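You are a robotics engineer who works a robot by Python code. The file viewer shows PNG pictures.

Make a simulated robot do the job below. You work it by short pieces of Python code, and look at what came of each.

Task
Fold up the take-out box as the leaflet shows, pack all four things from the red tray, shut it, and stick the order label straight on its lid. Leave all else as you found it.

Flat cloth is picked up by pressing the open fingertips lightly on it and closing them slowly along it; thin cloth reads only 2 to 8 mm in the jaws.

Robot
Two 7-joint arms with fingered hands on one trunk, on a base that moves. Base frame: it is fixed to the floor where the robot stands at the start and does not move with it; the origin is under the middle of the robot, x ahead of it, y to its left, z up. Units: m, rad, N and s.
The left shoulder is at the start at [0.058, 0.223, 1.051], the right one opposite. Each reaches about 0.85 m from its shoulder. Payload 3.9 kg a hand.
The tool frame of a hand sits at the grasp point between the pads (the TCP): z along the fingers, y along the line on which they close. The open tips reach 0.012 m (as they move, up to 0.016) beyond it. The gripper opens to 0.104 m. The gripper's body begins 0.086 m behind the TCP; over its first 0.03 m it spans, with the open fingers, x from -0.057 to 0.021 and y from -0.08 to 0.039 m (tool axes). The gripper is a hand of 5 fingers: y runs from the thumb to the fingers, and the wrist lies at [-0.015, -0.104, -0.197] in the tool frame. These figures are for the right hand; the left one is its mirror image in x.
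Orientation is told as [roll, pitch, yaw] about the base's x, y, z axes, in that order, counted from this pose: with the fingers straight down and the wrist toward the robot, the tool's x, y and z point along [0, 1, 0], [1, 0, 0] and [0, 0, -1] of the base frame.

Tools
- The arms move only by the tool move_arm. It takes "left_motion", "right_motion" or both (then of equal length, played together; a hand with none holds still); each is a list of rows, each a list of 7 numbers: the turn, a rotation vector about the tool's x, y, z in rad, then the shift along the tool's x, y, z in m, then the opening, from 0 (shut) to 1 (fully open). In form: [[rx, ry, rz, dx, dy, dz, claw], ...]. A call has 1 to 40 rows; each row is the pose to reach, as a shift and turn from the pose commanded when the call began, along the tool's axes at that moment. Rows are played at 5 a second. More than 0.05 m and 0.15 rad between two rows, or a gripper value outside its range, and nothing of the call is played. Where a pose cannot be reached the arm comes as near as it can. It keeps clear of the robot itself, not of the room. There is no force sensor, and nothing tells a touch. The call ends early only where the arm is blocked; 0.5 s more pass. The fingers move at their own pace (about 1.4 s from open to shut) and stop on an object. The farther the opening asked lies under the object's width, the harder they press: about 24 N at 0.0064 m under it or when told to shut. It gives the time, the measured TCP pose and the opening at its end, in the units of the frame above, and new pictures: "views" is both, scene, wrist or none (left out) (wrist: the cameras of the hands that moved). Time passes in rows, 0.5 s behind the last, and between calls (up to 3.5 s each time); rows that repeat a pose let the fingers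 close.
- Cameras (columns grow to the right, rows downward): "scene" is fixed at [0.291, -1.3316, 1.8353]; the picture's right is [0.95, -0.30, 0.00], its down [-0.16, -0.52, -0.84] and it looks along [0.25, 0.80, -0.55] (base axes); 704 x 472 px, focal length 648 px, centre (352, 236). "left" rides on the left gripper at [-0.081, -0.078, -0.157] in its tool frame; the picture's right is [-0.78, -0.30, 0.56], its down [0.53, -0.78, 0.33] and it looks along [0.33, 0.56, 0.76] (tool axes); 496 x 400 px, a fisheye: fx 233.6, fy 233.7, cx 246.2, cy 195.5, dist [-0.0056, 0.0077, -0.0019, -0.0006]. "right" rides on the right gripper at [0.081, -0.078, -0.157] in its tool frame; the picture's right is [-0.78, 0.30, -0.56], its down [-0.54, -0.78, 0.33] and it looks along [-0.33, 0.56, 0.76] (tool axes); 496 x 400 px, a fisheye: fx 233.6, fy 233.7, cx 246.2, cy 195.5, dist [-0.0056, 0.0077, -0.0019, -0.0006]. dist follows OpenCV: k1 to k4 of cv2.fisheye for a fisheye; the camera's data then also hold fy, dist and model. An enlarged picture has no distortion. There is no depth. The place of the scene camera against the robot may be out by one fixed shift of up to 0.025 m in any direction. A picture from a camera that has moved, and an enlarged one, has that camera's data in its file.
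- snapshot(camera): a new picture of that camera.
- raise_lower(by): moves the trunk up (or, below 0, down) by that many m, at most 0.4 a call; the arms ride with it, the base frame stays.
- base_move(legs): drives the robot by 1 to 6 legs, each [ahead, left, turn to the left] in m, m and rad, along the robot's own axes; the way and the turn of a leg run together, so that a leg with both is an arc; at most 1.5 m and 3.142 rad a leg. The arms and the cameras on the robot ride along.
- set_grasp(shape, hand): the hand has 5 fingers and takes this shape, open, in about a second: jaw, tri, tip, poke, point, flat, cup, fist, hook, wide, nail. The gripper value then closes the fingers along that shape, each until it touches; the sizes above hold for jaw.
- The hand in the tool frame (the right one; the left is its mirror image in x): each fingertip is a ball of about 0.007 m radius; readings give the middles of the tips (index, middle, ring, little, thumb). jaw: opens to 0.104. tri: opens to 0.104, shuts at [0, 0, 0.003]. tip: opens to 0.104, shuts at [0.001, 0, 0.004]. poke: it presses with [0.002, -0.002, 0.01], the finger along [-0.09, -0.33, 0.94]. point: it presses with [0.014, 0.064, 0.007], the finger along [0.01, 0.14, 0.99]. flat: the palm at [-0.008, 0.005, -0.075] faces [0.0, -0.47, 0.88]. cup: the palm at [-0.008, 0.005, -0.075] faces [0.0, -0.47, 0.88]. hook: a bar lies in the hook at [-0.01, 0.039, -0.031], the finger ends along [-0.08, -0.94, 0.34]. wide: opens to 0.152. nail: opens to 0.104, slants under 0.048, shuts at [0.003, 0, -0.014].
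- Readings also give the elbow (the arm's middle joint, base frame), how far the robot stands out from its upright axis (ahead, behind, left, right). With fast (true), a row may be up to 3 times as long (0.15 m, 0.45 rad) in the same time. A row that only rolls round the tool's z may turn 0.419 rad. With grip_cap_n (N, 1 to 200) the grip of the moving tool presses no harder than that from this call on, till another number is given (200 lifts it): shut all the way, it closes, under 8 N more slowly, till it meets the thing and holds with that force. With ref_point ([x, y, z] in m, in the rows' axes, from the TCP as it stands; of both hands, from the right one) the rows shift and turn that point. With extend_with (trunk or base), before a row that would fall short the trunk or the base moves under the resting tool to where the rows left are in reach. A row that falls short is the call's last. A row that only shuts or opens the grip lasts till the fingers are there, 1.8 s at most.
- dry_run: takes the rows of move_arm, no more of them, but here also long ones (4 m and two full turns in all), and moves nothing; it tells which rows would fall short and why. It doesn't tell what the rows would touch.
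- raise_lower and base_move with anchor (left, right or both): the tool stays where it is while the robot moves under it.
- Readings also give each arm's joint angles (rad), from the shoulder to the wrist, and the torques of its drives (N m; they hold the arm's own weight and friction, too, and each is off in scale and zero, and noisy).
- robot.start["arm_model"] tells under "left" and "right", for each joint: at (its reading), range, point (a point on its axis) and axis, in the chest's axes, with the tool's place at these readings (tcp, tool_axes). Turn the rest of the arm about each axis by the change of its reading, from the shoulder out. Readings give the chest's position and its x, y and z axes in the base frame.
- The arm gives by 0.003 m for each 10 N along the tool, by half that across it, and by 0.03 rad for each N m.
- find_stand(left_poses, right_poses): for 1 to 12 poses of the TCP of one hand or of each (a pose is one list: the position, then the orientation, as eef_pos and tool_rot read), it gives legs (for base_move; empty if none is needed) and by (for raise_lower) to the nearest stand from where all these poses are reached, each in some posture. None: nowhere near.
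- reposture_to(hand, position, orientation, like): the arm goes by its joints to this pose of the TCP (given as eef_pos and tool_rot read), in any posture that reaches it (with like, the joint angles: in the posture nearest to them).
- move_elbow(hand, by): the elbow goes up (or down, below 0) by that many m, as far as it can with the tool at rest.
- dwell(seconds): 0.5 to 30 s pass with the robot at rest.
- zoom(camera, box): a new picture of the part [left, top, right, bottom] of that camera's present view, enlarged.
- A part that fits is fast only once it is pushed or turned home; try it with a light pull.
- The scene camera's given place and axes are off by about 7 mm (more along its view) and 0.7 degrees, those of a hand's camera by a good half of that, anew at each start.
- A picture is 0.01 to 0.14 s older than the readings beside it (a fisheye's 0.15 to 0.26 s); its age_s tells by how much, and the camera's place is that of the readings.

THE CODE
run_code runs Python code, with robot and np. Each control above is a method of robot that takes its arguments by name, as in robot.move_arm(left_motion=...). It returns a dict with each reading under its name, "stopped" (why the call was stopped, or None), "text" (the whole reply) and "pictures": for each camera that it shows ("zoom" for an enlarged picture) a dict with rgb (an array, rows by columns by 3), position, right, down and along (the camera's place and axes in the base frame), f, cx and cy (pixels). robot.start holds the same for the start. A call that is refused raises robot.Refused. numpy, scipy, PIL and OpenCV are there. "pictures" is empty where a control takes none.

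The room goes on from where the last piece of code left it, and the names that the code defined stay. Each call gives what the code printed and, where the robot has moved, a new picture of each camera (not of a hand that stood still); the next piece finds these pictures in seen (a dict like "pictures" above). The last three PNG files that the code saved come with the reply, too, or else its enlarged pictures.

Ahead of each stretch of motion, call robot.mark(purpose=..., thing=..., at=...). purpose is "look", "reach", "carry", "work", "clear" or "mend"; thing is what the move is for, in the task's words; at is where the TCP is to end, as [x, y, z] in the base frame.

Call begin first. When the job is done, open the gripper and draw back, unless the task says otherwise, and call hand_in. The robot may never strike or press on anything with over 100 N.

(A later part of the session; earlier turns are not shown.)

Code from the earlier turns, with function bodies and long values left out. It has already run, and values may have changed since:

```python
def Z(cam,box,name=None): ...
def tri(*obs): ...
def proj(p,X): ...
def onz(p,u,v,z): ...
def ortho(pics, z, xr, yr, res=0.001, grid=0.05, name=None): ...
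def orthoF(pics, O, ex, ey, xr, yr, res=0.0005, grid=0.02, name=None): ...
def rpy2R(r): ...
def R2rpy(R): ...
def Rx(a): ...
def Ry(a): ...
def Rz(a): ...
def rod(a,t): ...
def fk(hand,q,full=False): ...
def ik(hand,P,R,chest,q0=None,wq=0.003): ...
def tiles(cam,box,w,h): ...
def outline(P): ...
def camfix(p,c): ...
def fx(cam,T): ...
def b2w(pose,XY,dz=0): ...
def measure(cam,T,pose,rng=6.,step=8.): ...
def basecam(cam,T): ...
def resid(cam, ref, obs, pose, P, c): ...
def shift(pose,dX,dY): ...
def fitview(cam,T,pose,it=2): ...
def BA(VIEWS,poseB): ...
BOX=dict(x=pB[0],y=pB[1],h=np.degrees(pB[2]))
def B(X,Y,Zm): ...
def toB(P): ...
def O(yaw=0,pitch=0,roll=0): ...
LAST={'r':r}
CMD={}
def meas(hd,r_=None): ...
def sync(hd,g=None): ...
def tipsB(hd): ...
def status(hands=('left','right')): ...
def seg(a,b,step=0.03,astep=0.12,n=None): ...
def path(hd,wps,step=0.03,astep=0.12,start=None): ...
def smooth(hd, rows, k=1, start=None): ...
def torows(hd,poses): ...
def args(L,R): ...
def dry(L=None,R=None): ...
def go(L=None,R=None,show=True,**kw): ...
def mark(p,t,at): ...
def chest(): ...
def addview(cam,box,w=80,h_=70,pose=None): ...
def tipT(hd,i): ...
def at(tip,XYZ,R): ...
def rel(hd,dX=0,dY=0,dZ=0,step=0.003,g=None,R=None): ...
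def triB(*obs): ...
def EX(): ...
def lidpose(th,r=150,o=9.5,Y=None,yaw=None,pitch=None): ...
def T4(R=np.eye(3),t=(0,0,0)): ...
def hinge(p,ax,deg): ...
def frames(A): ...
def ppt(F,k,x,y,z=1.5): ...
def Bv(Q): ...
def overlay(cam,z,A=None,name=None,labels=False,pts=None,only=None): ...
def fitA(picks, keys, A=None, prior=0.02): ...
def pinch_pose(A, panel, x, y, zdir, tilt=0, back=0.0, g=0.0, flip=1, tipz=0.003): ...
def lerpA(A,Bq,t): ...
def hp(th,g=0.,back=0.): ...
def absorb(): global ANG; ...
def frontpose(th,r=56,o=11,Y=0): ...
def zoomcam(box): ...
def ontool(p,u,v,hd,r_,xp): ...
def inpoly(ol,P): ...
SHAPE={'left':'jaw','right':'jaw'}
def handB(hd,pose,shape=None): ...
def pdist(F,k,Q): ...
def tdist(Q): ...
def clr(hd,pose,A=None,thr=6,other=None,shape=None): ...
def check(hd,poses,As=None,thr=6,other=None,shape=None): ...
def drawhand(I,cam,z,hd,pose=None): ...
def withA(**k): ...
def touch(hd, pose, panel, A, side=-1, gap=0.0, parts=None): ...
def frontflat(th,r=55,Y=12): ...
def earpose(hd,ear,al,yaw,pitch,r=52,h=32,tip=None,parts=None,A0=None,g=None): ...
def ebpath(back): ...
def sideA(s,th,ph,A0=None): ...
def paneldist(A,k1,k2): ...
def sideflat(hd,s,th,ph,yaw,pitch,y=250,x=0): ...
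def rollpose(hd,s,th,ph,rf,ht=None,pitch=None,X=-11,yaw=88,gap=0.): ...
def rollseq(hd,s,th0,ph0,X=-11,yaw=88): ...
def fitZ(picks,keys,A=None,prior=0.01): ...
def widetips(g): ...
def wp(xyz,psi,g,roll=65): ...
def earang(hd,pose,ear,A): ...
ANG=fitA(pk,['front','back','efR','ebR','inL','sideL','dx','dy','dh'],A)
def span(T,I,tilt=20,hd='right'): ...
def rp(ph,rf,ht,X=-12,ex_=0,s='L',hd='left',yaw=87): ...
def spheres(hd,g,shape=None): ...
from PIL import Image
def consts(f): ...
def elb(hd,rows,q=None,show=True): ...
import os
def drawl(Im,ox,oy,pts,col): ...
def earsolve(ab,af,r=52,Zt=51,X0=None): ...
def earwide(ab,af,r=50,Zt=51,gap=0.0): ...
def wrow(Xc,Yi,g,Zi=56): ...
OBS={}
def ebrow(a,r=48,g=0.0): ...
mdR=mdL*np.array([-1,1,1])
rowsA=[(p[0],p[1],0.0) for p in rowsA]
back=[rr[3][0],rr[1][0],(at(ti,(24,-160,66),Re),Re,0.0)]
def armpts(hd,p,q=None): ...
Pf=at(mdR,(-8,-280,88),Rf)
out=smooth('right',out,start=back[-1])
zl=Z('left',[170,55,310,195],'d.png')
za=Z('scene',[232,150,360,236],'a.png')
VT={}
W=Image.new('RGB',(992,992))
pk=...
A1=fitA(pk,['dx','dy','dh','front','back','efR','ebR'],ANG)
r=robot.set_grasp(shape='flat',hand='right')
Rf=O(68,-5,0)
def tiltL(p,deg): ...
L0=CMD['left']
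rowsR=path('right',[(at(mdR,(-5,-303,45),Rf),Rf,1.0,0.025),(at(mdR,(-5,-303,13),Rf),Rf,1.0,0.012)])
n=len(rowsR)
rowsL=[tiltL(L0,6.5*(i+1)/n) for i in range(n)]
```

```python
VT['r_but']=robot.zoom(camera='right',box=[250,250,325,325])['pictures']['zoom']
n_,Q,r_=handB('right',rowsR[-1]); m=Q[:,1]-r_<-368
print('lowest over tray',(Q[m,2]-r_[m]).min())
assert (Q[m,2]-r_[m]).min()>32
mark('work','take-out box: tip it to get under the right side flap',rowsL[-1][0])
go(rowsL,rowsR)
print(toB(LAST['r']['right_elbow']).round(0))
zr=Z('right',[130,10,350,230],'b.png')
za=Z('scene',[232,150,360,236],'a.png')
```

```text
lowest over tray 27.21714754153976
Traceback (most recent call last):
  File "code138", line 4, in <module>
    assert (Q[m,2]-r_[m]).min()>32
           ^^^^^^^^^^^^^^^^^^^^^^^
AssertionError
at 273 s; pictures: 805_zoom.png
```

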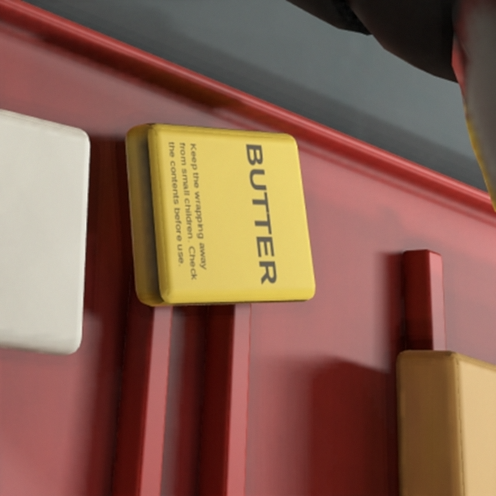

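```python
Rf=O(68,2,0)
rowsR=path('right',[(at(mdR,(-5,-298,45),Rf),Rf,1.0,0.025),(at(mdR,(-5,-298,14),Rf),Rf,1.0,0.012)])
n=len(rowsR); rowsL=[tiltL(L0,6.5*(i+1)/n) for i in range(n)]
n_,Q,r_=handB('right',rowsR[-1])
for lim in (-360,-375,-390): m=Q[:,1]-r_<lim; print(lim,(Q[m,2]-r_[m]).min().round(1))
m=Q[:,1]-r_<-385
assert (Q[m,2]-r_[m]).min()>35
check('right',rowsR,thr=8)
t=dry(rowsL,rowsR); assert t.startswith('every')
mark('work','take-out box: tip it to get under the right side flap',rowsL[-1][0])
go(rowsL,rowsR)
print(toB(LAST['r']['right_elbow']).round(0))
zr=Z('right',[130,10,350,230],'b.png')
za=Z('scene',[232,150,360,236],'a.png')
```

```text
-360 29.6
-375 50.8
-390 59.5
4 [ -54. -392.   -1.] {'table': 'middle_tip 6'}
every row is in reach
left fingertips at the last pose, as now bent (base frame): [[0.547, 0.615, 0.853], [0.563, 0.624, 0.853], [0.576, 0.634, 0.856], [0.587, 0.644, 0.869], [0.545, 0.635, 0.849]]
right fingertips at the last pose, as now bent (base frame): [[0.763, 0.262, 0.808], [0.784, 0.275, 0.802], [0.807, 0.27, 0.805], [0.836, 0.253, 0.818], [0.741, 0.218, 0.833]]
t 274.8 stopped None
left tcp [ -2.1 120.8  64.1] err [ 0.9 -0.7  2. ] rot err [ 0.2 -0.1 -0.2] w 0.0035 q [ 1.23  0.53 -0.55  1.11  1.68 -1.66 -1.19]
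   index [ -9.9 112.2  62.4] middle [  8.1 110.8  62.9] thumb [ -0.6 130.3  58.1] tq [12.71, 1.29, 3.12, 3.39, 1.4, 0.3, 0.02]
right tcp [ -56.7 -393.3   -0.4] err [-2.5 -1.3  0.4] rot err [-0.1 -0.1  0.1] w 0.0 q [ 1.36  0.86 -1.07  1.12  1.81 -1.37 -1.14]
   index [ -32.  -298.6   21.1] middle [  -7.4 -297.6   15. ] thumb [ -72.9 -323.6   43.6] tq [15.14, 4.82, 6.93, 1.35, 0.65, 0.42, 0.09]
[-382. -493.  188.]
at 275 s; pictures: scene, right, left, b.png, a.png
```

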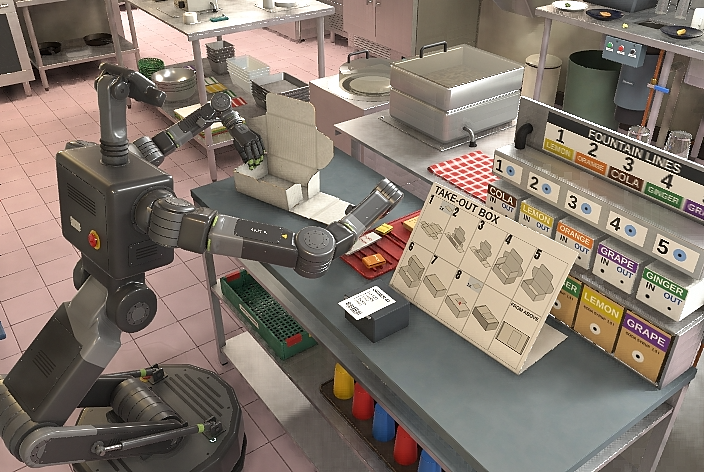

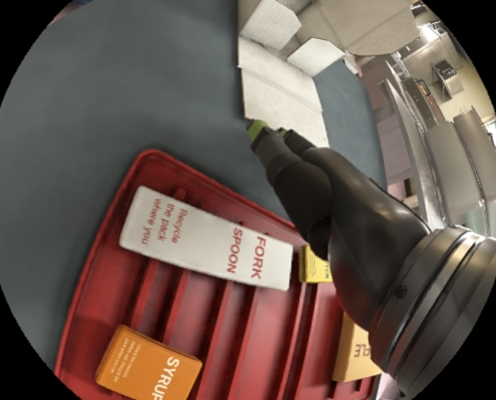

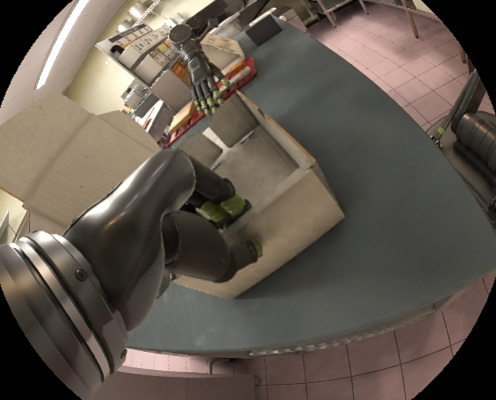

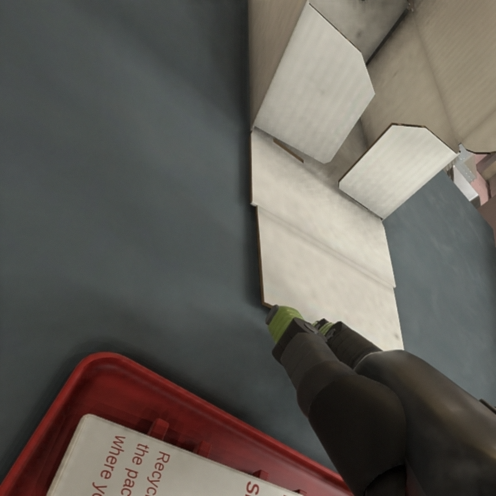

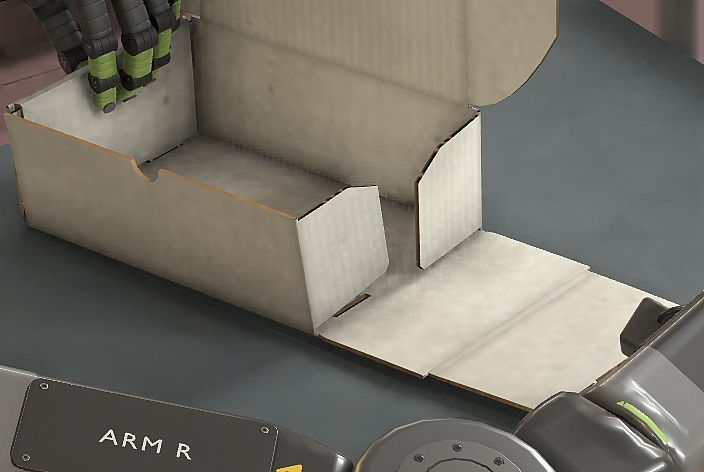

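```python
VT['r_fork2']=robot.zoom(camera='right',box=[110,160,300,350])['pictures']['zoom']
print(triB(('scene',za,423,377),('right',zr,252,204)))
print(triB(('scene',za,589,268),('right',zr,396,287)))
pk=[('scene',za,298,219,'front',-152.3,-115),('scene',za,316,335,'floor',-74.3,-117),('scene',za,479,107,'back',152.7,-115),('scene',za,27,226,'front',-74.3,115),('scene',za,423,377,'sideR',-75.4,-196.5),('scene',za,589,268,'sideR',75.4,-196.5),('scene',za,6,113,'front',-152.3,115),('scene',za,190,19,'back',152.7,115),
('right',zr,252,204,'sideR',-75.4,-196.5),('right',zr,396,287,'sideR',75.4,-196.5),('right',zr,264,304,'inR',-68.4,-279.4),('right',zr,252,130,'floor',-74.3,-117)]
At=fitA(pk,['dx','dy','dz','dh','rx','sideR'],withA(rx=-4,dz=8))
F=frames(At); print(ppt(F,'inR',0,-279.4,0).round(1),ppt(F,'inR',-39,-283,0).round(1))
```

```text
(array([ -66.8, -194.1,    6.4]), array([3., 3.]))
(array([ 106.2, -168.9,   -8.4]), array([1.3, 1.3]))
{'dx': np.float64(1.7), 'dy': np.float64(4.8), 'dz': np.float64(3.4), 'dh': np.float64(2.0), 'rx': np.float64(-1.4), 'sideR': np.float64(-2.6)} res [0.7 1.  1.9 0.5 3.3 3.2 1.2 1.7 2.8 2.  0.9 4.3]
[  11.4 -274.3    2.9] [ -27.5 -279.3    2.8]
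at 275 s; pictures: 811_zoom.png
```

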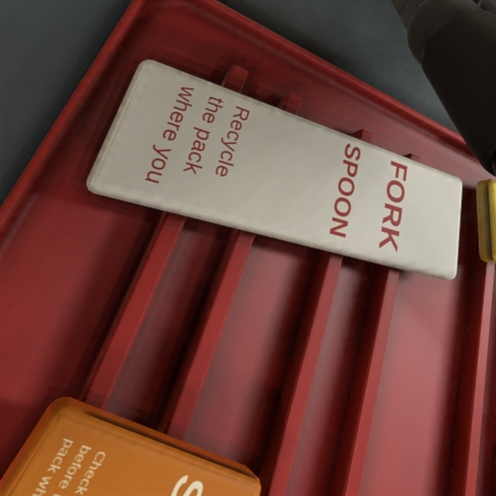

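```python
rowsL=[tiltL(L0,a) for a in (8,9.5,11,12)]
rowsR=seg(CMD['right'],(at(mdR,(-2,-296,10.5),Rf),Rf,1.0),n=4)
go(rowsL,rowsR)
zr=Z('right',[130,10,350,230],'b.png')
za=Z('scene',[232,150,360,236],'a.png')
zl=Z('left',[160,40,360,240],'d.png')
```

```text
t 276.0 stopped None
left tcp [ -3.6 126.5  64.1] err [-0.7 -1.   2.6] rot err [ 0.5  0.2 -0.3] w 0.0032 q [ 1.2   0.54 -0.5   1.08  1.74 -1.66 -1.24]
   index [ -9.6 116.5  62.4] middle [  6.5 116.4  63.8] thumb [ -2.2 135.4  57.3] tq [12.69, 2.2, 2.91, 3.37, 1.58, 0.19, 0.04]
right tcp [ -53.  -392.3   -4.5] err [-1.8 -2.3 -0.2] rot err [-0.1 -0.1  0.1] w 0.0 q [ 1.36  0.85 -1.07  1.1   1.8  -1.37 -1.15]
   index [ -28.3 -297.6   17. ] middle [  -3.8 -296.6   10.9] thumb [ -69.2 -322.7   39.5] tq [15.92, 3.85, 6.63, 0.94, 0.59, 0.38, 0.01]
at 276 s; pictures: scene, right, left, b.png, a.png, d.png
```

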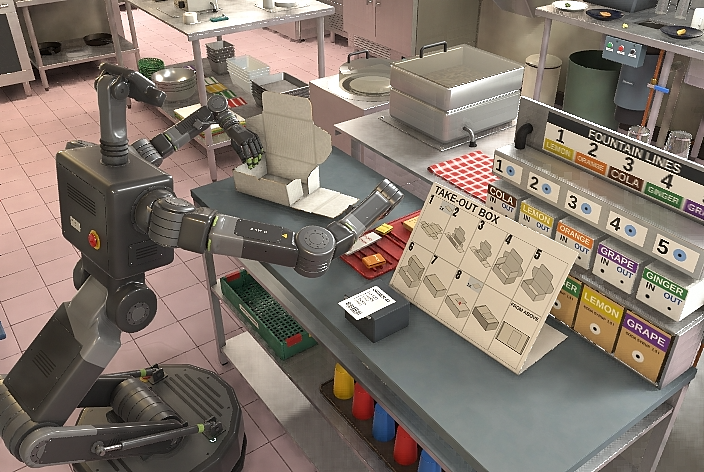

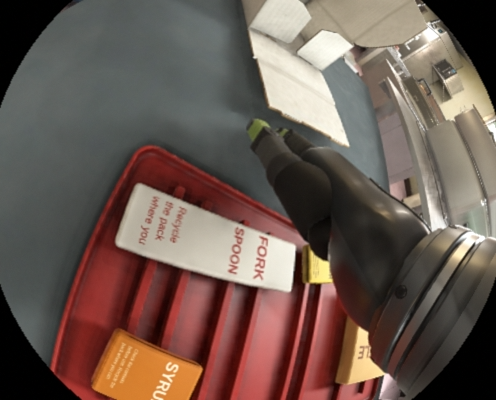

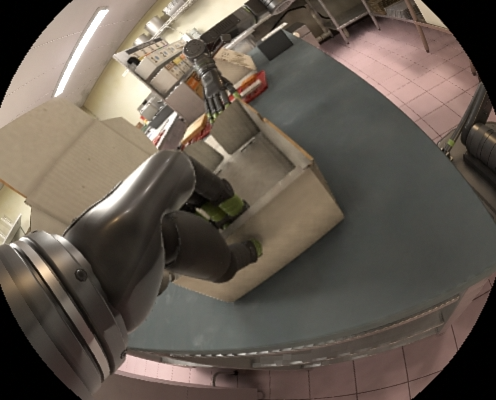

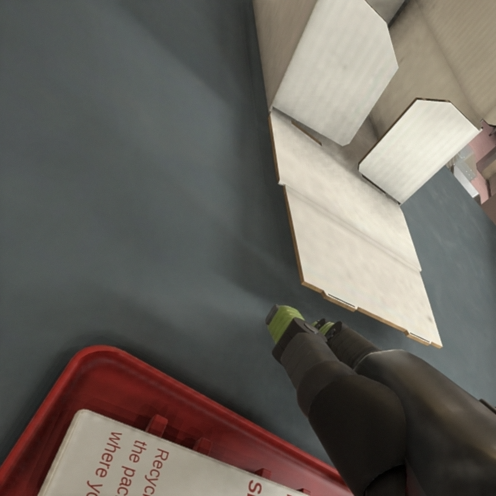

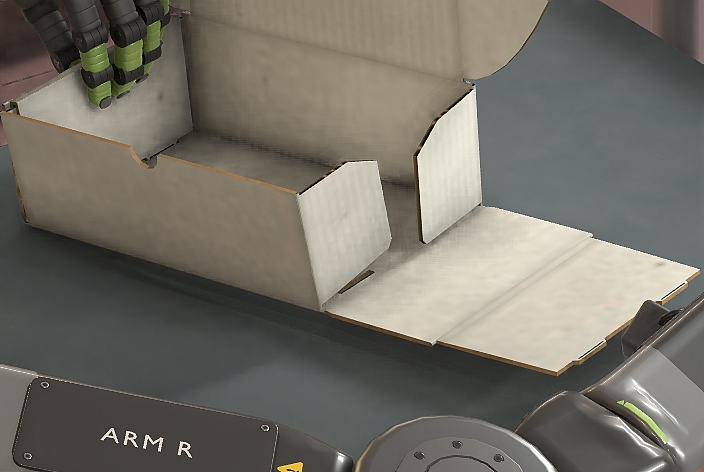

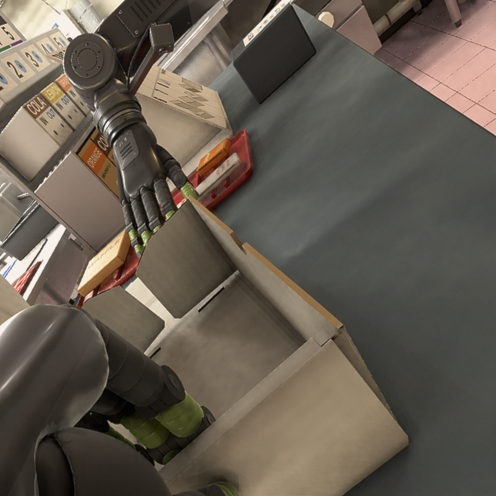

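```python
pk=[('scene',za,297,193,'front',-152.3,-115),('scene',za,323,310,'floor',-74.3,-117),('scene',za,473,82,'back',152.7,-115),('scene',za,27,225,'front',-74.3,115),('scene',za,433,345,'sideR',-75.4,-196.5),('scene',za,592,234,'sideR',75.4,-196.5),('scene',za,1,112,'front',-152.3,115),('scene',za,557,374,'inR',-68.4,-279.4),('scene',za,699,270,'inR',68.4,-279.4),
('right',zr,280,183,'sideR',-75.4,-196.5),('right',zr,421,270,'sideR',75.4,-196.5),('right',zr,303,284,'inR',-68.4,-279.4),('right',zr,442,346,'inR',68.4,-279.4),('right',zr,271,109,'floor',-74.3,-117),
('left',zl,189,197,'front',-152.3,-115),('left',zl,343,325,'front',-152.3,115),('left',zl,408,443,'floor',-74.3,117)]
At=fitA(pk,['dx','dy','dz','dh','rx','sideR'],withA(rx=-6,dz=12))
F=frames(At); print(ppt(F,'inR',0,-279.4,0).round(1),ppt(F,'inR',-39,-283,0).round(1),ppt(F,'floor',0,117,0).round(1))
for Y in (-270,-260,-250,-240):
    p=(at(mdR,(8,Y,10.5),Rf),Rf,1.0); print(Y,clr('right',p,At,thr=15))
```

```text
{'dx': np.float64(7.4), 'dy': np.float64(9.7), 'dz': np.float64(8.4), 'dh': np.float64(3.6), 'rx': np.float64(-4.3), 'sideR': np.float64(-0.5)} res [0.3 0.7 0.7 0.8 1.1 1.5 0.6 1.  1.5 1.3 0.5 2.  0.7 1.2 1.7 1.1 1.4]
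[  24.8 -268.4   28. ] [ -13.9 -274.5   28.2] [ 1.000e-01  1.262e+02 -4.000e-01]
-270 {'inR': 'index -2, index_tip -1, middle 1', 'table': 'middle_tip 2, ring_tip 6, index_tip 7'}
-260 {'inR': 'index -8, middle -6, index_tip -1', 'table': 'middle_tip 2, ring_tip 6, index_tip 7'}
-250 {'inR': 'middle -10, index -8, index_tip -2', 'table': 'middle_tip 2, ring_tip 6, index_tip 7'}
-240 {'inR': 'middle -10, index -8, ring -7', 'table': 'middle_tip 2, ring_tip 6, index_tip 7'}
at 276 s; pictures: none, as the robot has not moved
```

```python
for pit,yaw in [(-10,80),(-15,80),(-15,90)]:
  R=O(yaw,pit,0)
  for Y in (-275,-260,-250,-240):
    p=(at(mdR,(14,Y,10.5),R),R,1.0); n_,Q,r_=handB('right',p); m=Q[:,1]-r_<-380
    print(pit,yaw,Y,clr('right',p,At,thr=6),(Q[m,2]-r_[m]).min().round(0),armpts('right',p)[1:3])
```

```text
-10 80 -275 {'table': 'middle_tip 2, ring_tip 4, index_tip 5'} 34.0 (array([-312., -421.,  180.]), array([ -23., -509.,  150.]))
-10 80 -260 {'inR': 'index 0, middle 1, index_tip 3', 'table': 'middle_tip 2, ring_tip 4, index_tip 5'} 37.0 (array([-317., -427.,  173.]), array([ -23., -494.,  150.]))
-10 80 -250 {'inR': 'middle -5, index -5, ring 2', 'table': 'middle_tip 2, ring_tip 4, index_tip 5'} 40.0 (array([-320., -429.,  170.]), array([ -23., -484.,  150.]))
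-10 80 -240 {'inR': 'middle -10, index -9, ring -4', 'table': 'middle_tip 2, ring_tip 4, index_tip 5'} 45.0 (array([-322., -430.,  167.]), array([ -23., -474.,  150.]))
-15 80 -275 {'table': 'middle_tip 2, ring_tip 3, index_tip 4'} 25.0 (array([-301., -406.,  179.]), array([ -25., -520.,  129.]))
-15 80 -260 {'inR': 'middle 2, index 2, index_tip 4', 'table': 'middle_tip 2, ring_tip 3, index_tip 4'} 27.0 (array([-312., -417.,  168.]), array([ -25., -505.,  129.]))
-15 80 -250 {'inR': 'middle -3, index -2, index_tip 3', 'table': 'middle_tip 2, ring_tip 3, index_tip 4'} 29.0 (array([-317., -421.,  163.]), array([ -25., -495.,  129.]))
-15 80 -240 {'inR': 'middle -8, index -6, ring -1', 'table': 'middle_tip 2, ring_tip 3, index_tip 4'} 31.0 (array([-320., -423.,  159.]), array([ -25., -485.,  129.]))
-15 90 -275 {'table': 'middle_tip 2, ring_tip 3, index_tip 4'} 25.0 (array([-283., -379.,  196.]), array([ -15., -509.,  138.]))
-15 90 -260 {'inR': 'middle 2, index_tip 5, middle_tip 5', 'table': 'middle_tip 2, ring_tip 3, index_tip 4'} 25.0 (array([-280., -373.,  195.]), array([  -9., -497.,  137.]))
-15 90 -250 {'inR': 'middle -3, index 1, ring 2', 'table': 'middle_tip 2, ring_tip 3, index_tip 4'} 27.0 (array([-278., -369.,  195.]), array([  -6., -489.,  136.]))
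-15 90 -240 {'inR': 'middle -7, index -4, ring -2', 'table': 'middle_tip 2, ring_tip 3, index_tip 4'} 29.0 (array([-276., -365.,  194.]), array([  -3., -480.,  135.]))
at 276 s; pictures: none, as the robot has not moved
```

```python
Rf=O(76,-10,0)
rowsR=path('right',[(at(mdR,(8,-278,11),Rf),Rf,1.0,0.012),(at(mdR,(14,-259,10.5),Rf),Rf,1.0,0.010),(at(mdR,(16,-244,19),Rf),Rf,1.0,0.008)],astep=0.1)
check('right',rowsR,[At]*len(rowsR),thr=3)
t=dry(None,rowsR); assert t.startswith('every')
mark('work','right side flap of the take-out box',rowsR[-1][0])
go(None,rowsR); status(['left'])
zr=Z('right',[130,10,370,230],'b.png')
za=Z('scene',[232,150,360,236],'a.png')
zl=Z('left',[160,40,360,240],'d.png')
```

```text
0 [ -45. -386.  -10.] {'table': 'middle_tip 2'}
1 [ -39. -381.  -15.] {'table': 'middle_tip 2'}
2 [ -33. -377.  -20.] {'table': 'middle_tip 2'}
3 [ -26. -373.  -25.] {'table': 'middle_tip 3'}
4 [ -23. -363.  -26.] {'table': 'middle_tip 2'}
5 [ -20. -354.  -26.] {'inR': 'index -1, middle 0, index_tip 2', 'table': 'middle_tip 2'}
6 [ -20. -349.  -23.] {'inR': 'index -6, middle -4, index_tip -1'}
7 [ -19. -344.  -20.] {'inR': 'index -9, middle -9, index_tip -4'}
8 [ -18. -339.  -17.] {'inR': 'middle -10, index -9, index_tip -7'}
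every row is in reach
right fingertips at the last pose, as now bent (base frame): [[0.752, 0.316, 0.814], [0.769, 0.334, 0.81], [0.794, 0.334, 0.813], [0.823, 0.319, 0.821], [0.74, 0.267, 0.829]]
t 278.3 stopped None
right tcp [ -20.8 -340.8  -17.2] err [-2.3 -2.1  0.2] rot err [-0.1  0.1 -0.2] w 0.0 q [ 1.34  0.68 -1.02  0.85  1.96 -1.41 -1.41]
   index [ -10.4 -250.1   24.1] middle [  14.  -244.8   20.2] thumb [ -48.5 -284.2   38.1] tq [16.96, 3.91, 5.98, 1.91, 0.97, 0.21, -0.03]
t 278.3 stopped None
left tcp [ -3.8 126.7  64.5] err [-0.8 -0.8  3. ] rot err [ 0.4  0.1 -0.3] w 0.0017 q [ 1.2   0.54 -0.5   1.08  1.74 -1.66 -1.24]
   index [-11.2 117.4  63.2] middle [  6.4 116.6  64.3] thumb [ -1.  136.   57.9] tq [12.39, 1.54, 2.69, 3.42, 1.42, 0.27, 0.01]
at 278 s; pictures: scene, right, b.png, a.png, d.png
```

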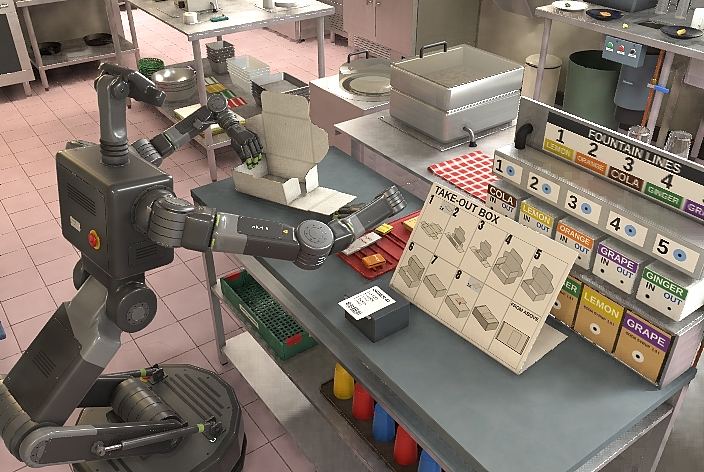

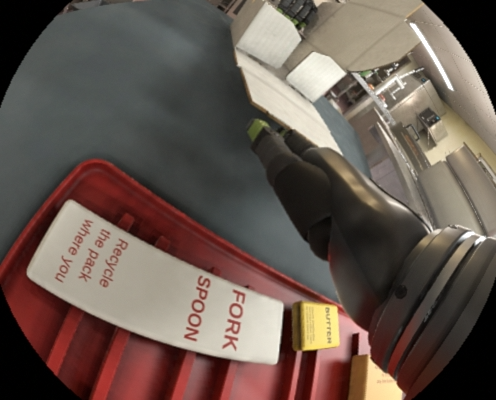

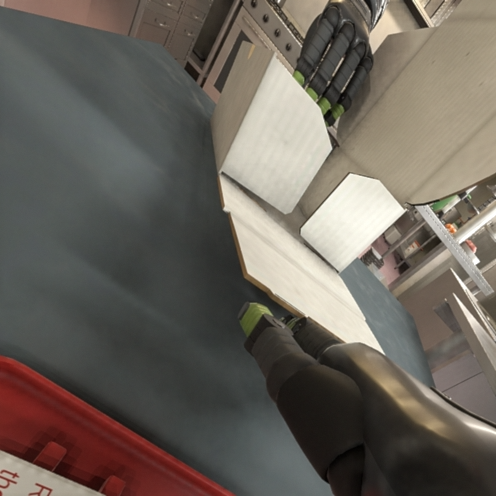

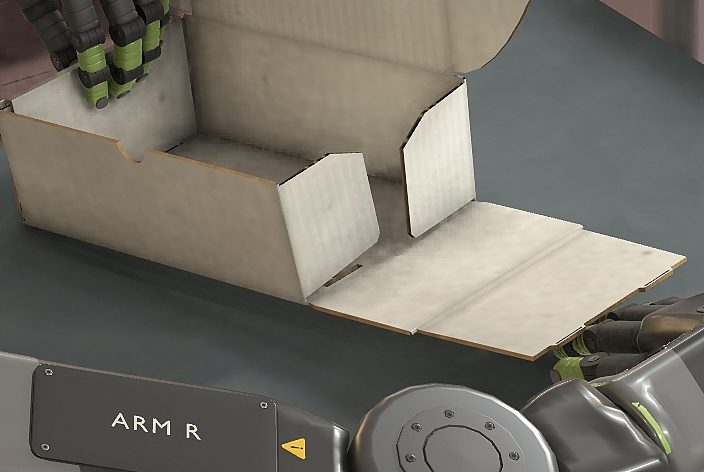

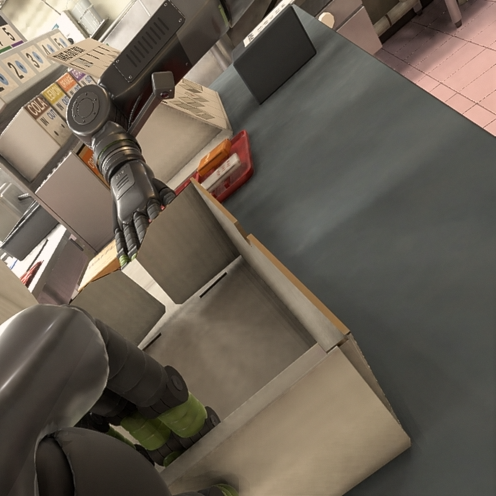

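```python
pk=[('scene',za,278,184,'front',-152.3,-115),('scene',za,307,302,'floor',-74.3,-117),('scene',za,464,78,'back',152.7,-115),('scene',za,25,223,'front',-74.3,115),('scene',za,412,333,'sideR',-75.4,-196.5),('scene',za,583,227,'sideR',75.4,-196.5),('scene',za,534,359,'inR',-68.4,-279.4),('scene',za,687,256,'inR',68.4,-279.4),('scene',za,192,14,'back',152.7,115),
('right',zr,224,209,'sideR',-75.4,-196.5),('right',zr,246,278,'inR',-68.4,-279.4),('right',zr,220,174,'floor',-74.3,-117),
('left',zl,193,179,'front',-152.3,-115),('left',zl,349,333,'front',-152.3,115),('left',zl,410,444,'floor',-74.3,117)]
At=fitA(pk,['dx','dy','dz','dh','rx','ry','sideR','front','back'],At)
F=frames(At); print(ppt(F,'inR',0,-279.4,0).round(1),ppt(F,'floor',0,117,0).round(1))
print(clr('right',CMD['right'],At,thr=8))
```

```text
{'dx': np.float64(2.3), 'dy': np.float64(6.8), 'dz': np.float64(12.9), 'dh': np.float64(0.8), 'rx': np.float64(-6.6), 'ry': np.float64(0.1), 'sideR': np.float64(0.8), 'front': np.float64(84.6), 'back': np.float64(85.1)} res [1.1 1.2 1.6 1.9 0.9 0.7 0.8 1.6 2.4 0.8 0.7 2.1 1.9 0.2 1. ]
[   6.2 -270.4   47.4] [  0.7 123.1  -0.5]
{'inR': 'middle 0, index 2, ring 6'}
at 278 s; pictures: none, as the robot has not moved
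```

```python
ANG.update(dx=1.5,dy=5.7,dh=0.8,front=85,back=85.5); absorb(); print(BOX)
At=withA(rx=-6.6,dz=12.9,dy=1)
RL=O(-90,0,0)
P0,R0_,_=CMD['left']; b0=toB(P0); print(b0)
rowsL=[(B(b0[0],b0[1],b0[2]+3),R0_,0.3),(B(b0[0],b0[1],b0[2]+12),R0_,0.45)]
rest=path('left',[(B(-6,b0[1]-2,104),O(-92,-12,0),0.6,0.025),(B(-10,62,106),O(-90,-3,0),0.6,0.035),(B(-12,47,70),RL,0.6,0.03),(B(-12,45,30),RL,0.6,0.022)],start=rowsL[-1])
rowsL+=rest+path('left',[(B(-12,45,10),RL,0.6,0.007)],start=rest[-1])
check('left',rowsL,[At]*(len(rowsL)-3)+[withA(sideR=17)]*3,thr=6)
t=dry(rowsL,None); assert t.startswith('every')
```

```text
{'x': np.float64(0.617566255229878), 'y': np.float64(0.534283234966301), 'h': np.float64(35.072243123187974)}
[ -2.75863685 121.78881766  61.48519502]
0 [ -3. 122.  64.] {'rimL': 'index 6', 'inL': 'index 6'}
9 [-12.  45.  30.] {'floor': 'middle_tip 2, index_tip 3'}
11 [-12.  45.  17.] {'floor': 'middle_tip 1, index_tip 2, thumb_tip 3', 'table': 'middle_tip 4, index_tip 5, thumb_tip 6'}
12 [-12.  45.  10.] {'floor': 'middle_tip -5, index_tip -5, thumb_tip -4', 'table': 'middle_tip -2, index_tip -2, thumb_tip -1'}
every row is in reach
left fingertips at the last pose, as now bent (base frame): [[0.583, 0.553, 0.797], [0.596, 0.563, 0.798], [0.608, 0.574, 0.802], [0.621, 0.583, 0.814], [0.577, 0.573, 0.799]]
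at 278 s; pictures: scene
```

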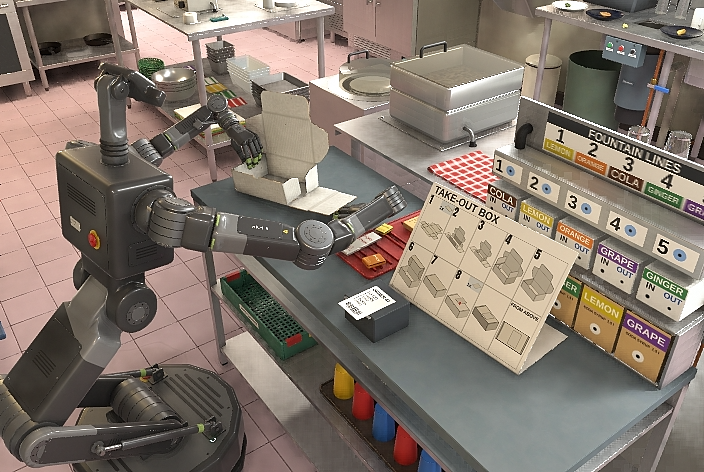

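```python
rowsL=[(P0,R0_,0.25)]+rowsL[1:]
mark('reach','floor of the take-out box: hold it down',rowsL[-1][0])
go(rowsL,None); status(['right'])
zr=Z('right',[130,10,370,230],'b.png')
za=Z('scene',[232,150,360,236],'a.png')
zl=Z('left',[140,40,380,280],'d.png')
```

```text
t 282.3 stopped None
left tcp [-11.1  45.8  14.4] err [0.9 0.8 4.4] rot err [ 0.1 -0.2 -0.3] w 0.0628 q [ 1.22  0.44 -0.74  1.26  1.42 -1.51 -0.89]
   index [-17.1   7.6  10.8] middle [ 0.1  8.3 10.5] thumb [-10.4  84.9  11.5] tq [10.73, 0.35, 2.42, 2.94, 0.6, 0.04, 0.01]
t 282.3 stopped None
right tcp [ -26.8 -346.5  -17. ] err [-2.1 -2.4  0.4] rot err [-0.1  0.1 -0. ] w 0.0 q [ 1.34  0.68 -1.02  0.84  1.96 -1.41 -1.41]
   index [ -15.  -255.6   22.5] middle [   9.  -250.9   20.5] thumb [ -54.  -289.6   38.4] tq [17.33, 2.89, 5.87, 1.75, 1.03, 0.15, -0.03]
at 282 s; pictures: scene, left, b.png, a.png, d.png
```

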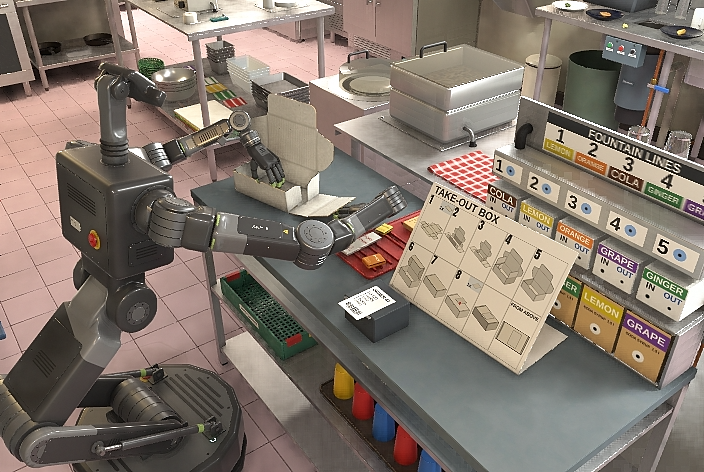

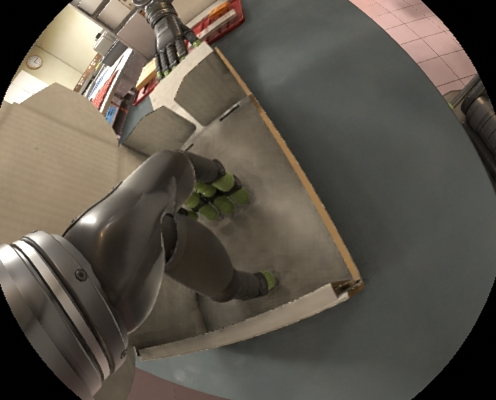

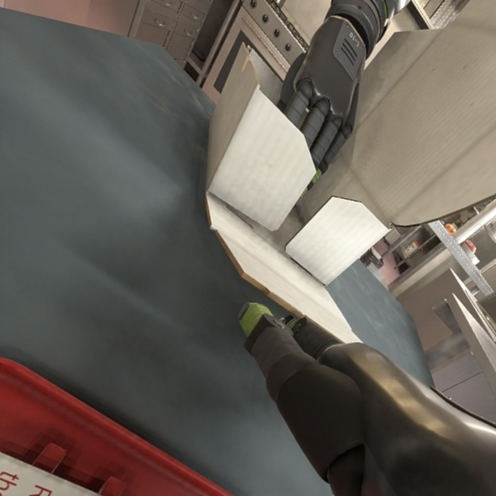

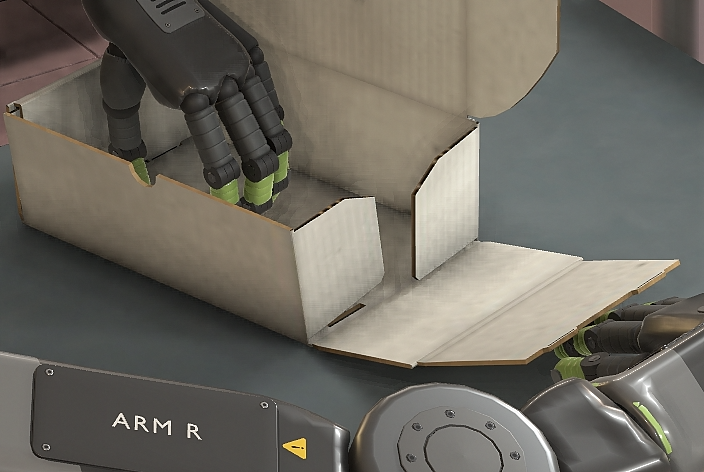

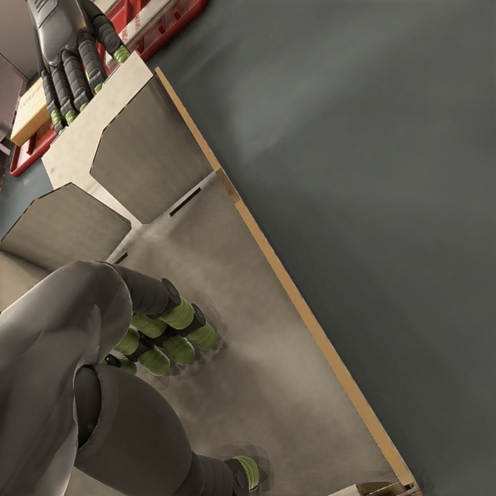

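```python
pk=[('scene',za,293,231,'front',-152.3,-115),('scene',za,308,343,'floor',-74.3,-117),('scene',za,476,120,'back',152.7,-115),('scene',za,22,222,'front',-74.3,115),('scene',za,412,367,'sideR',-75.4,-196.5),('scene',za,584,258,'sideR',75.4,-196.5),('scene',za,526,362,'inR',-68.4,-279.4),('scene',za,679,262,'inR',68.4,-279.4),('scene',za,4,113,'front',-152.3,115),
('right',zr,212,227,'sideR',-75.4,-196.5),('right',zr,243,277,'inR',-68.4,-279.4),('right',zr,207,192,'floor',-74.3,-117),
('left',zl,158,68,'front',-152.3,-115),('left',zl,137,51,'inR',-68.4,-279.4),('left',zl,91,173,'efR',-134,-185.1),('left',zl,72,183,'ebR',134,-185.1),('scene',za,374,197,'efR',-134,-185.1),('scene',za,413,195,'ebR',134,-185.1)]
A1=fitA(pk,['dx','dy','dh','sideR','rimR','front','back','efR','ebR'],withA(sideR=10,rimR=7,inR=7))
ANG.update(A1); absorb(); print(BOX)
def sfR(th,ph,yaw,pitch,y=250,x=0):
    A=withA(sideR=th,rimR=ph/2,inR=ph/2); F=frames(A); R=O(yaw,pitch,0)
    p=(at(mdR,ppt(F,'inR',x,-y,-8.5),R),R,1.0)
    return touch('right',p,'inR',A),A
sq=[(17,19,77,-11,254,8),(25,22,78,-12,252,6),(34,24,79,-13,250,4),(44,25,80,-14,250,2),(55,25,80,-14,250,0),(66,25,80,-13,250,-2),(77,25,80,-12,250,-3),(88,26,80,-10,250,-4)]
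out=[sfR(*s) for s in sq]; rowsR=[o[0] for o in out]
for p in rowsR: print(toB(p[0]+p[1]@mdR).round(0),end=' ')
print(tipsB('right')[1].round(0))
check('right',rowsR,[o[1] for o in out],thr=10)
t=dry(None,rowsR)
```

```text
{'dx': np.float64(-0.8), 'dy': np.float64(1.3), 'dh': np.float64(0.2), 'sideR': np.float64(12.0), 'rimR': np.float64(1.1), 'front': np.float64(84.9), 'back': np.float64(85.9), 'efR': np.float64(91.6), 'ebR': np.float64(80.7)} res [ 1.3  1.8  1.5  2.3  1.4  2.1  0.1  0.3  0.8  6.   1.2 11.1  3.5  1.2
  3.8  3.8  1.   0.9]
{'x': np.float64(0.616150255836059), 'y': np.float64(0.5349372899918327), 'h': np.float64(35.248271735860456)}
[   8. -246.   49.] [   6. -235.   68.] [   4. -221.   85.] [   2. -204.  102.] [   0. -183.  117.] [  -2. -160.  128.] [  -3. -135.  134.] [  -4. -109.  134.] [   9. -252.   20.]
0 [ -25. -341.   11.] {'inR': 'middle_tip 0, middle 1, index_tip 1'}
1 [ -25. -330.   28.] {'inR': 'middle_tip 0, index_tip 3, middle 4'}
2 [ -25. -315.   43.] {'inR': 'middle_tip 0, index_tip 4, middle 8'}
3 [ -25. -298.   59.] {'inR': 'middle_tip 0, index_tip 6'}
4 [ -27. -277.   74.] {'inR': 'middle_tip -0, index_tip 6'}
5 [ -29. -255.   86.] {'inR': 'middle_tip 0, index_tip 7'}
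6 [ -31. -231.   94.] {'inR': 'middle_tip 0, index_tip 7'}
7 [ -32. -206.   98.] {'inR': 'middle_tip 0, index_tip 7'}
every row is in reach
right fingertips at the last pose, as now bent (base frame): [[0.659, 0.423, 0.929], [0.675, 0.442, 0.925], [0.699, 0.444, 0.929], [0.729, 0.432, 0.937], [0.651, 0.372, 0.944]]
at 282 s; pictures: scene
```

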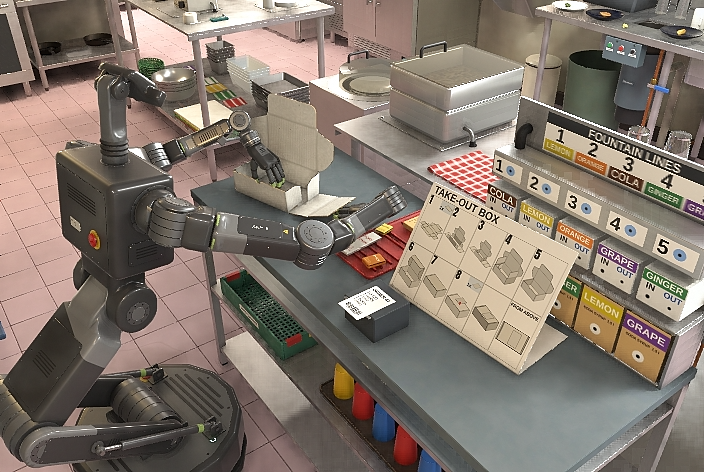

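```python
first=seg(CMD['right'],rowsR[0],n=2)
mark('work','right side wall of the take-out box',rowsR[-1][0])
rowsW=rowsR
go(None,first+rowsW[1:4]); status(['left'])
zr=Z('right',[130,10,370,230],'b.png')
za=Z('scene',[232,150,360,236],'a.png')
zl=Z('left',[140,30,300,190],'d.png')
```

```text
t 283.7 stopped None
right tcp [ -27.1 -301.2   59.7] err [-1.8 -3.1  0.6] rot err [-0.   0.2 -0.1] w 0.0 q [ 1.42  0.65 -0.97  0.94  1.99 -1.49 -1.3 ]
   index [ -23.2 -212.7  105.6] middle [   1.3 -207.9  102.8] thumb [ -59.5 -250.8  118.4] tq [18.19, 1.92, 6.59, 2.21, 1.32, 0.23, -0.02]
t 283.7 stopped None
left tcp [-10.2  44.2  14.4] err [0.9 0.6 4.4] rot err [ 0.2 -0.4 -0.2] w 0.0628 q [ 1.22  0.44 -0.74  1.26  1.42 -1.51 -0.89]
   index [-16.3   5.5  10.3] middle [-0.1  6.1 10. ] thumb [-9.4 83.3 11.5] tq [11.14, 0.22, 2.18, 2.45, 0.57, -0.1, 0.03]
at 284 s; pictures: scene, right, b.png, a.png, d.png
```

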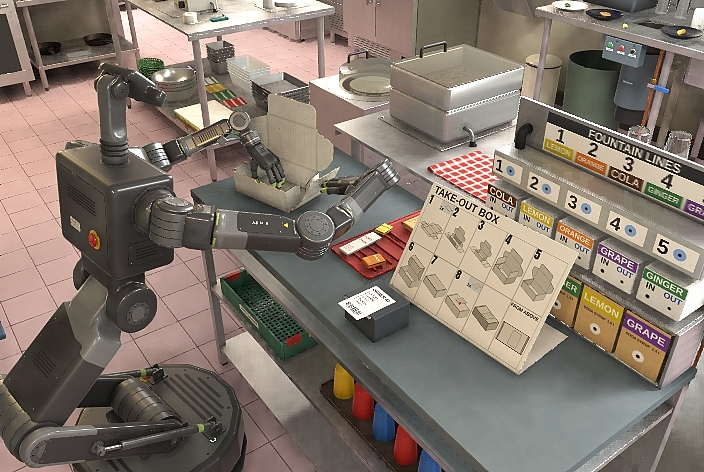

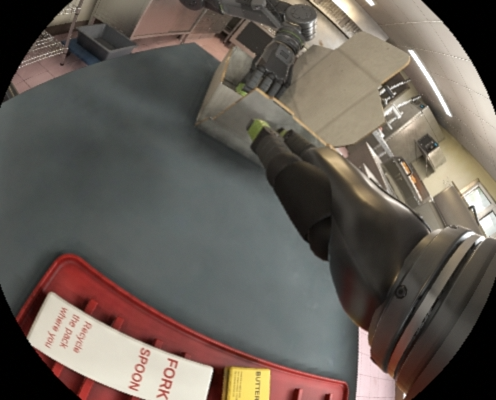

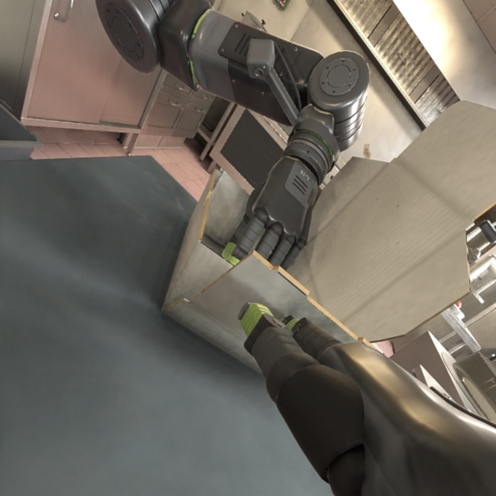

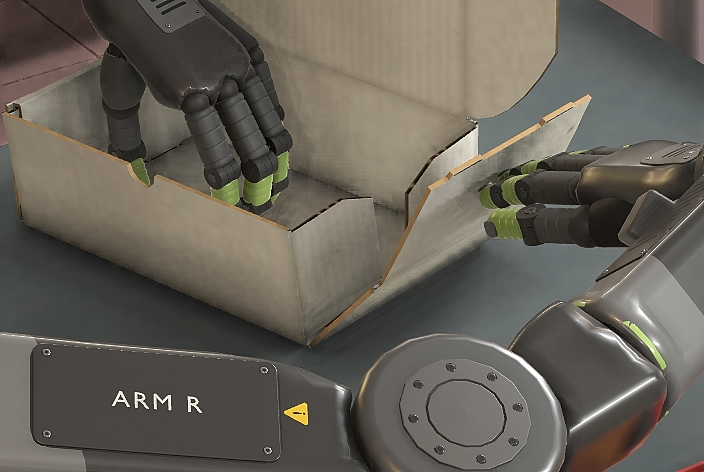

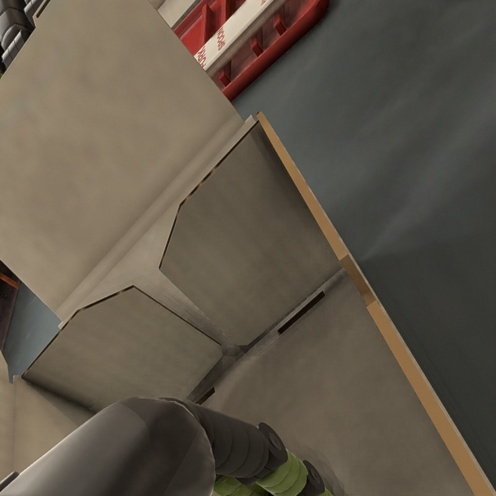

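```python
sq2=[(90,40,80,-9,250,-4),(90,55,80,-7,250,-4),(90,70,80,-4,250,-4),(90,85,80,0,250,-4)]
out2=[sfR(*s) for s in sq2]; rows2=[o[0] for o in out2]
for p in rows2: print(toB(p[0]+p[1]@mdR).round(0),end=' ')
check('right',rows2,[o[1] for o in out2],thr=10)
rowsR=rowsW[4:]+rows2
t=dry(None,rowsR); assert t.startswith('every')
mark('work','right side wall and inner flap of the take-out box',rowsR[-1][0])
go(None,rowsR); status(['left'])
zr=Z('right',[130,10,370,230],'b.png')
za=Z('scene',[232,150,360,236],'a.png')
zl=Z('left',[140,30,300,190],'d.png')
```

```text
[ -4. -92. 130.] [ -4. -81. 122.] [ -4. -73. 112.] [ -4. -67. 100.] 0 [ -32. -190.   95.] {'inR': 'middle_tip 0, index_tip 7'}
1 [ -32. -180.   91.] {'inR': 'middle_tip -0, index_tip 6, ring_tip 9'}
2 [ -32. -173.   86.] {'inR': 'middle_tip 0, index_tip 6, ring_tip 7'}
3 [ -33. -168.   82.] {'inR': 'middle_tip 0, ring_tip 5, index_tip 5'}
every row is in reach
right fingertips at the last pose, as now bent (base frame): [[0.635, 0.458, 0.896], [0.652, 0.476, 0.891], [0.675, 0.479, 0.896], [0.704, 0.468, 0.908], [0.625, 0.41, 0.919]]
t 285.9 stopped None
right tcp [ -33.7 -169.4   81.6] err [-1.1 -1.  -0.2] rot err [0.4 0.2 0. ] w 0.0 q [ 1.55  0.5  -1.16  1.22  1.79 -1.37 -0.86]
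   index [-28.8 -72.6 105.4] middle [ -5.1 -64.8 103.6] thumb [ -64.2 -106.6  128.2] tq [17.18, 0.44, 6.66, 1.54, 0.64, 0.47, -0.01]
t 285.9 stopped None
left tcp [-10.8  44.6  14.6] err [0.3 0.9 4.6] rot err [ 0.1 -0.4 -0.3] w 0.0627 q [ 1.22  0.44 -0.74  1.26  1.42 -1.51 -0.89]
   index [-17.    7.1  10.4] middle [ 0.4  5.7 10.7] thumb [-10.   83.7  11.6] tq [10.88, 0.83, 2.59, 2.41, 0.34, 0.23, -0.01]
at 286 s; pictures: scene, right, b.png, a.png, d.png
```

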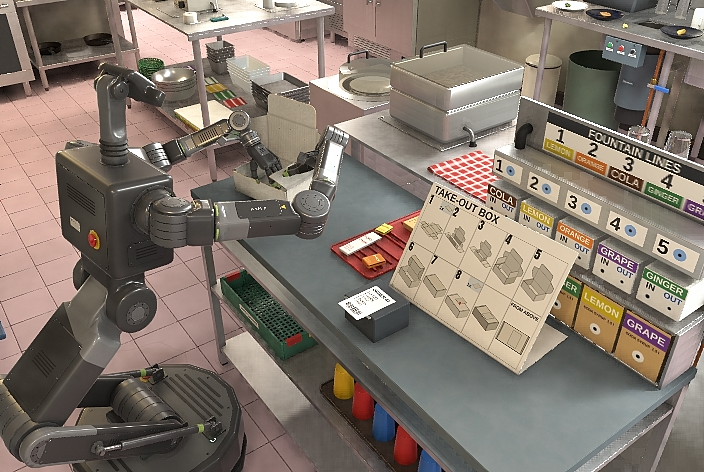

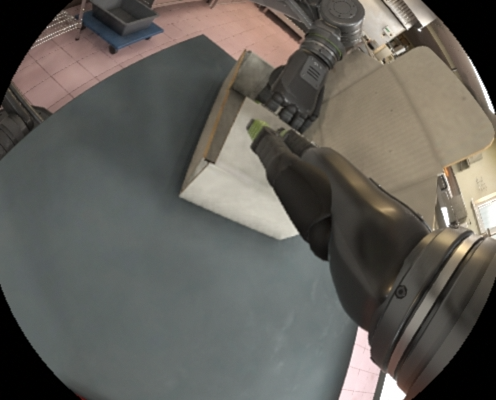

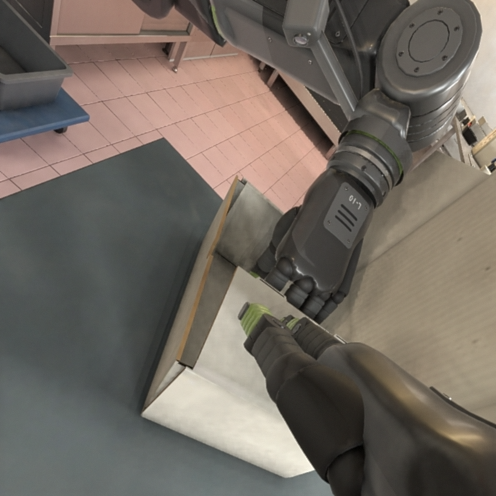

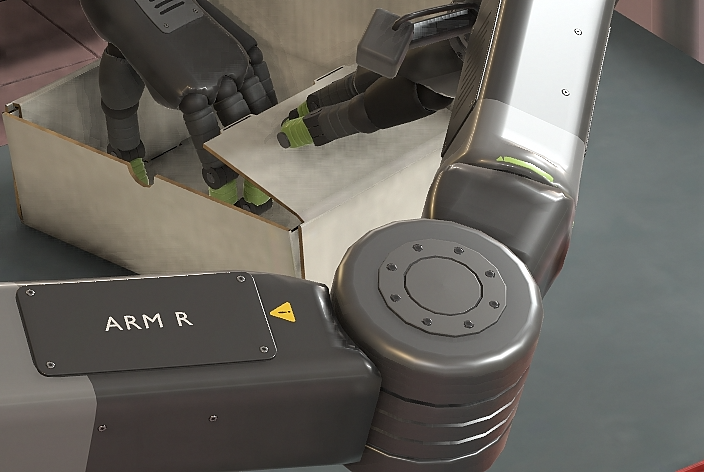

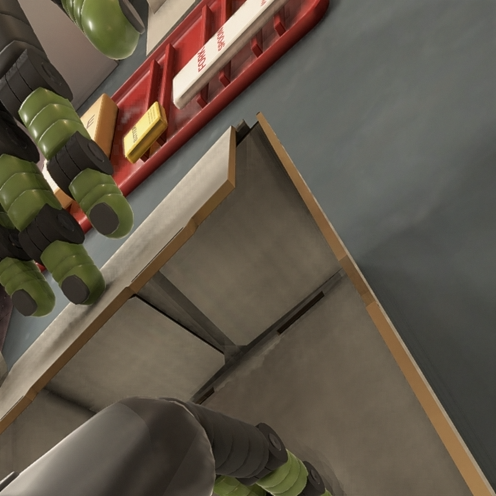

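```python
sq2=[(90,94,80,2,250,-4),(90,103,80,5,250,-4),(90,112,80,8,250,-4)]
out2=[sfR(*s) for s in sq2]; rows2=[o[0] for o in out2]
for p in rows2: print(toB(p[0]+p[1]@mdR).round(0),end=' ')
check('right',rows2,[o[1] for o in out2],thr=10)
go(None,rows2)
zr=Z('right',[150,30,330,230],'b.png')
za=Z('scene',[232,150,360,236],'a.png')
zl=Z('left',[140,30,300,190],'d.png')
```

```text
[ -4. -65.  93.] [ -4. -64.  85.] [ -4. -64.  77.] 0 [ -33. -167.   78.] {'inR': 'middle_tip 0, ring_tip 3, index_tip 4'}
1 [ -33. -167.   75.] {'rimR': 'little_tip 9', 'inR': 'middle_tip 0, ring_tip 1, index_tip 4'}
2 [ -33. -167.   73.] {'rimR': 'little_tip 5', 'inR': 'ring_tip -0, middle_tip 0, index_tip 4'}
t 287.0 stopped None
right tcp [ -34.7 -168.9   73.2] err [-1.8 -1.5 -0.1] rot err [0.6 0.2 0.1] w 0.0 q [ 1.6   0.45 -1.23  1.2   1.71 -1.42 -0.8 ]
   index [-29.5 -69.7  83.7] middle [ -4.7 -64.6  77.8] thumb [ -64.3 -100.4  111.6] tq [16.96, 1.77, 6.17, 0.47, 0.19, 0.18, -0.06]
at 287 s; pictures: scene, right, b.png, a.png, d.png
```

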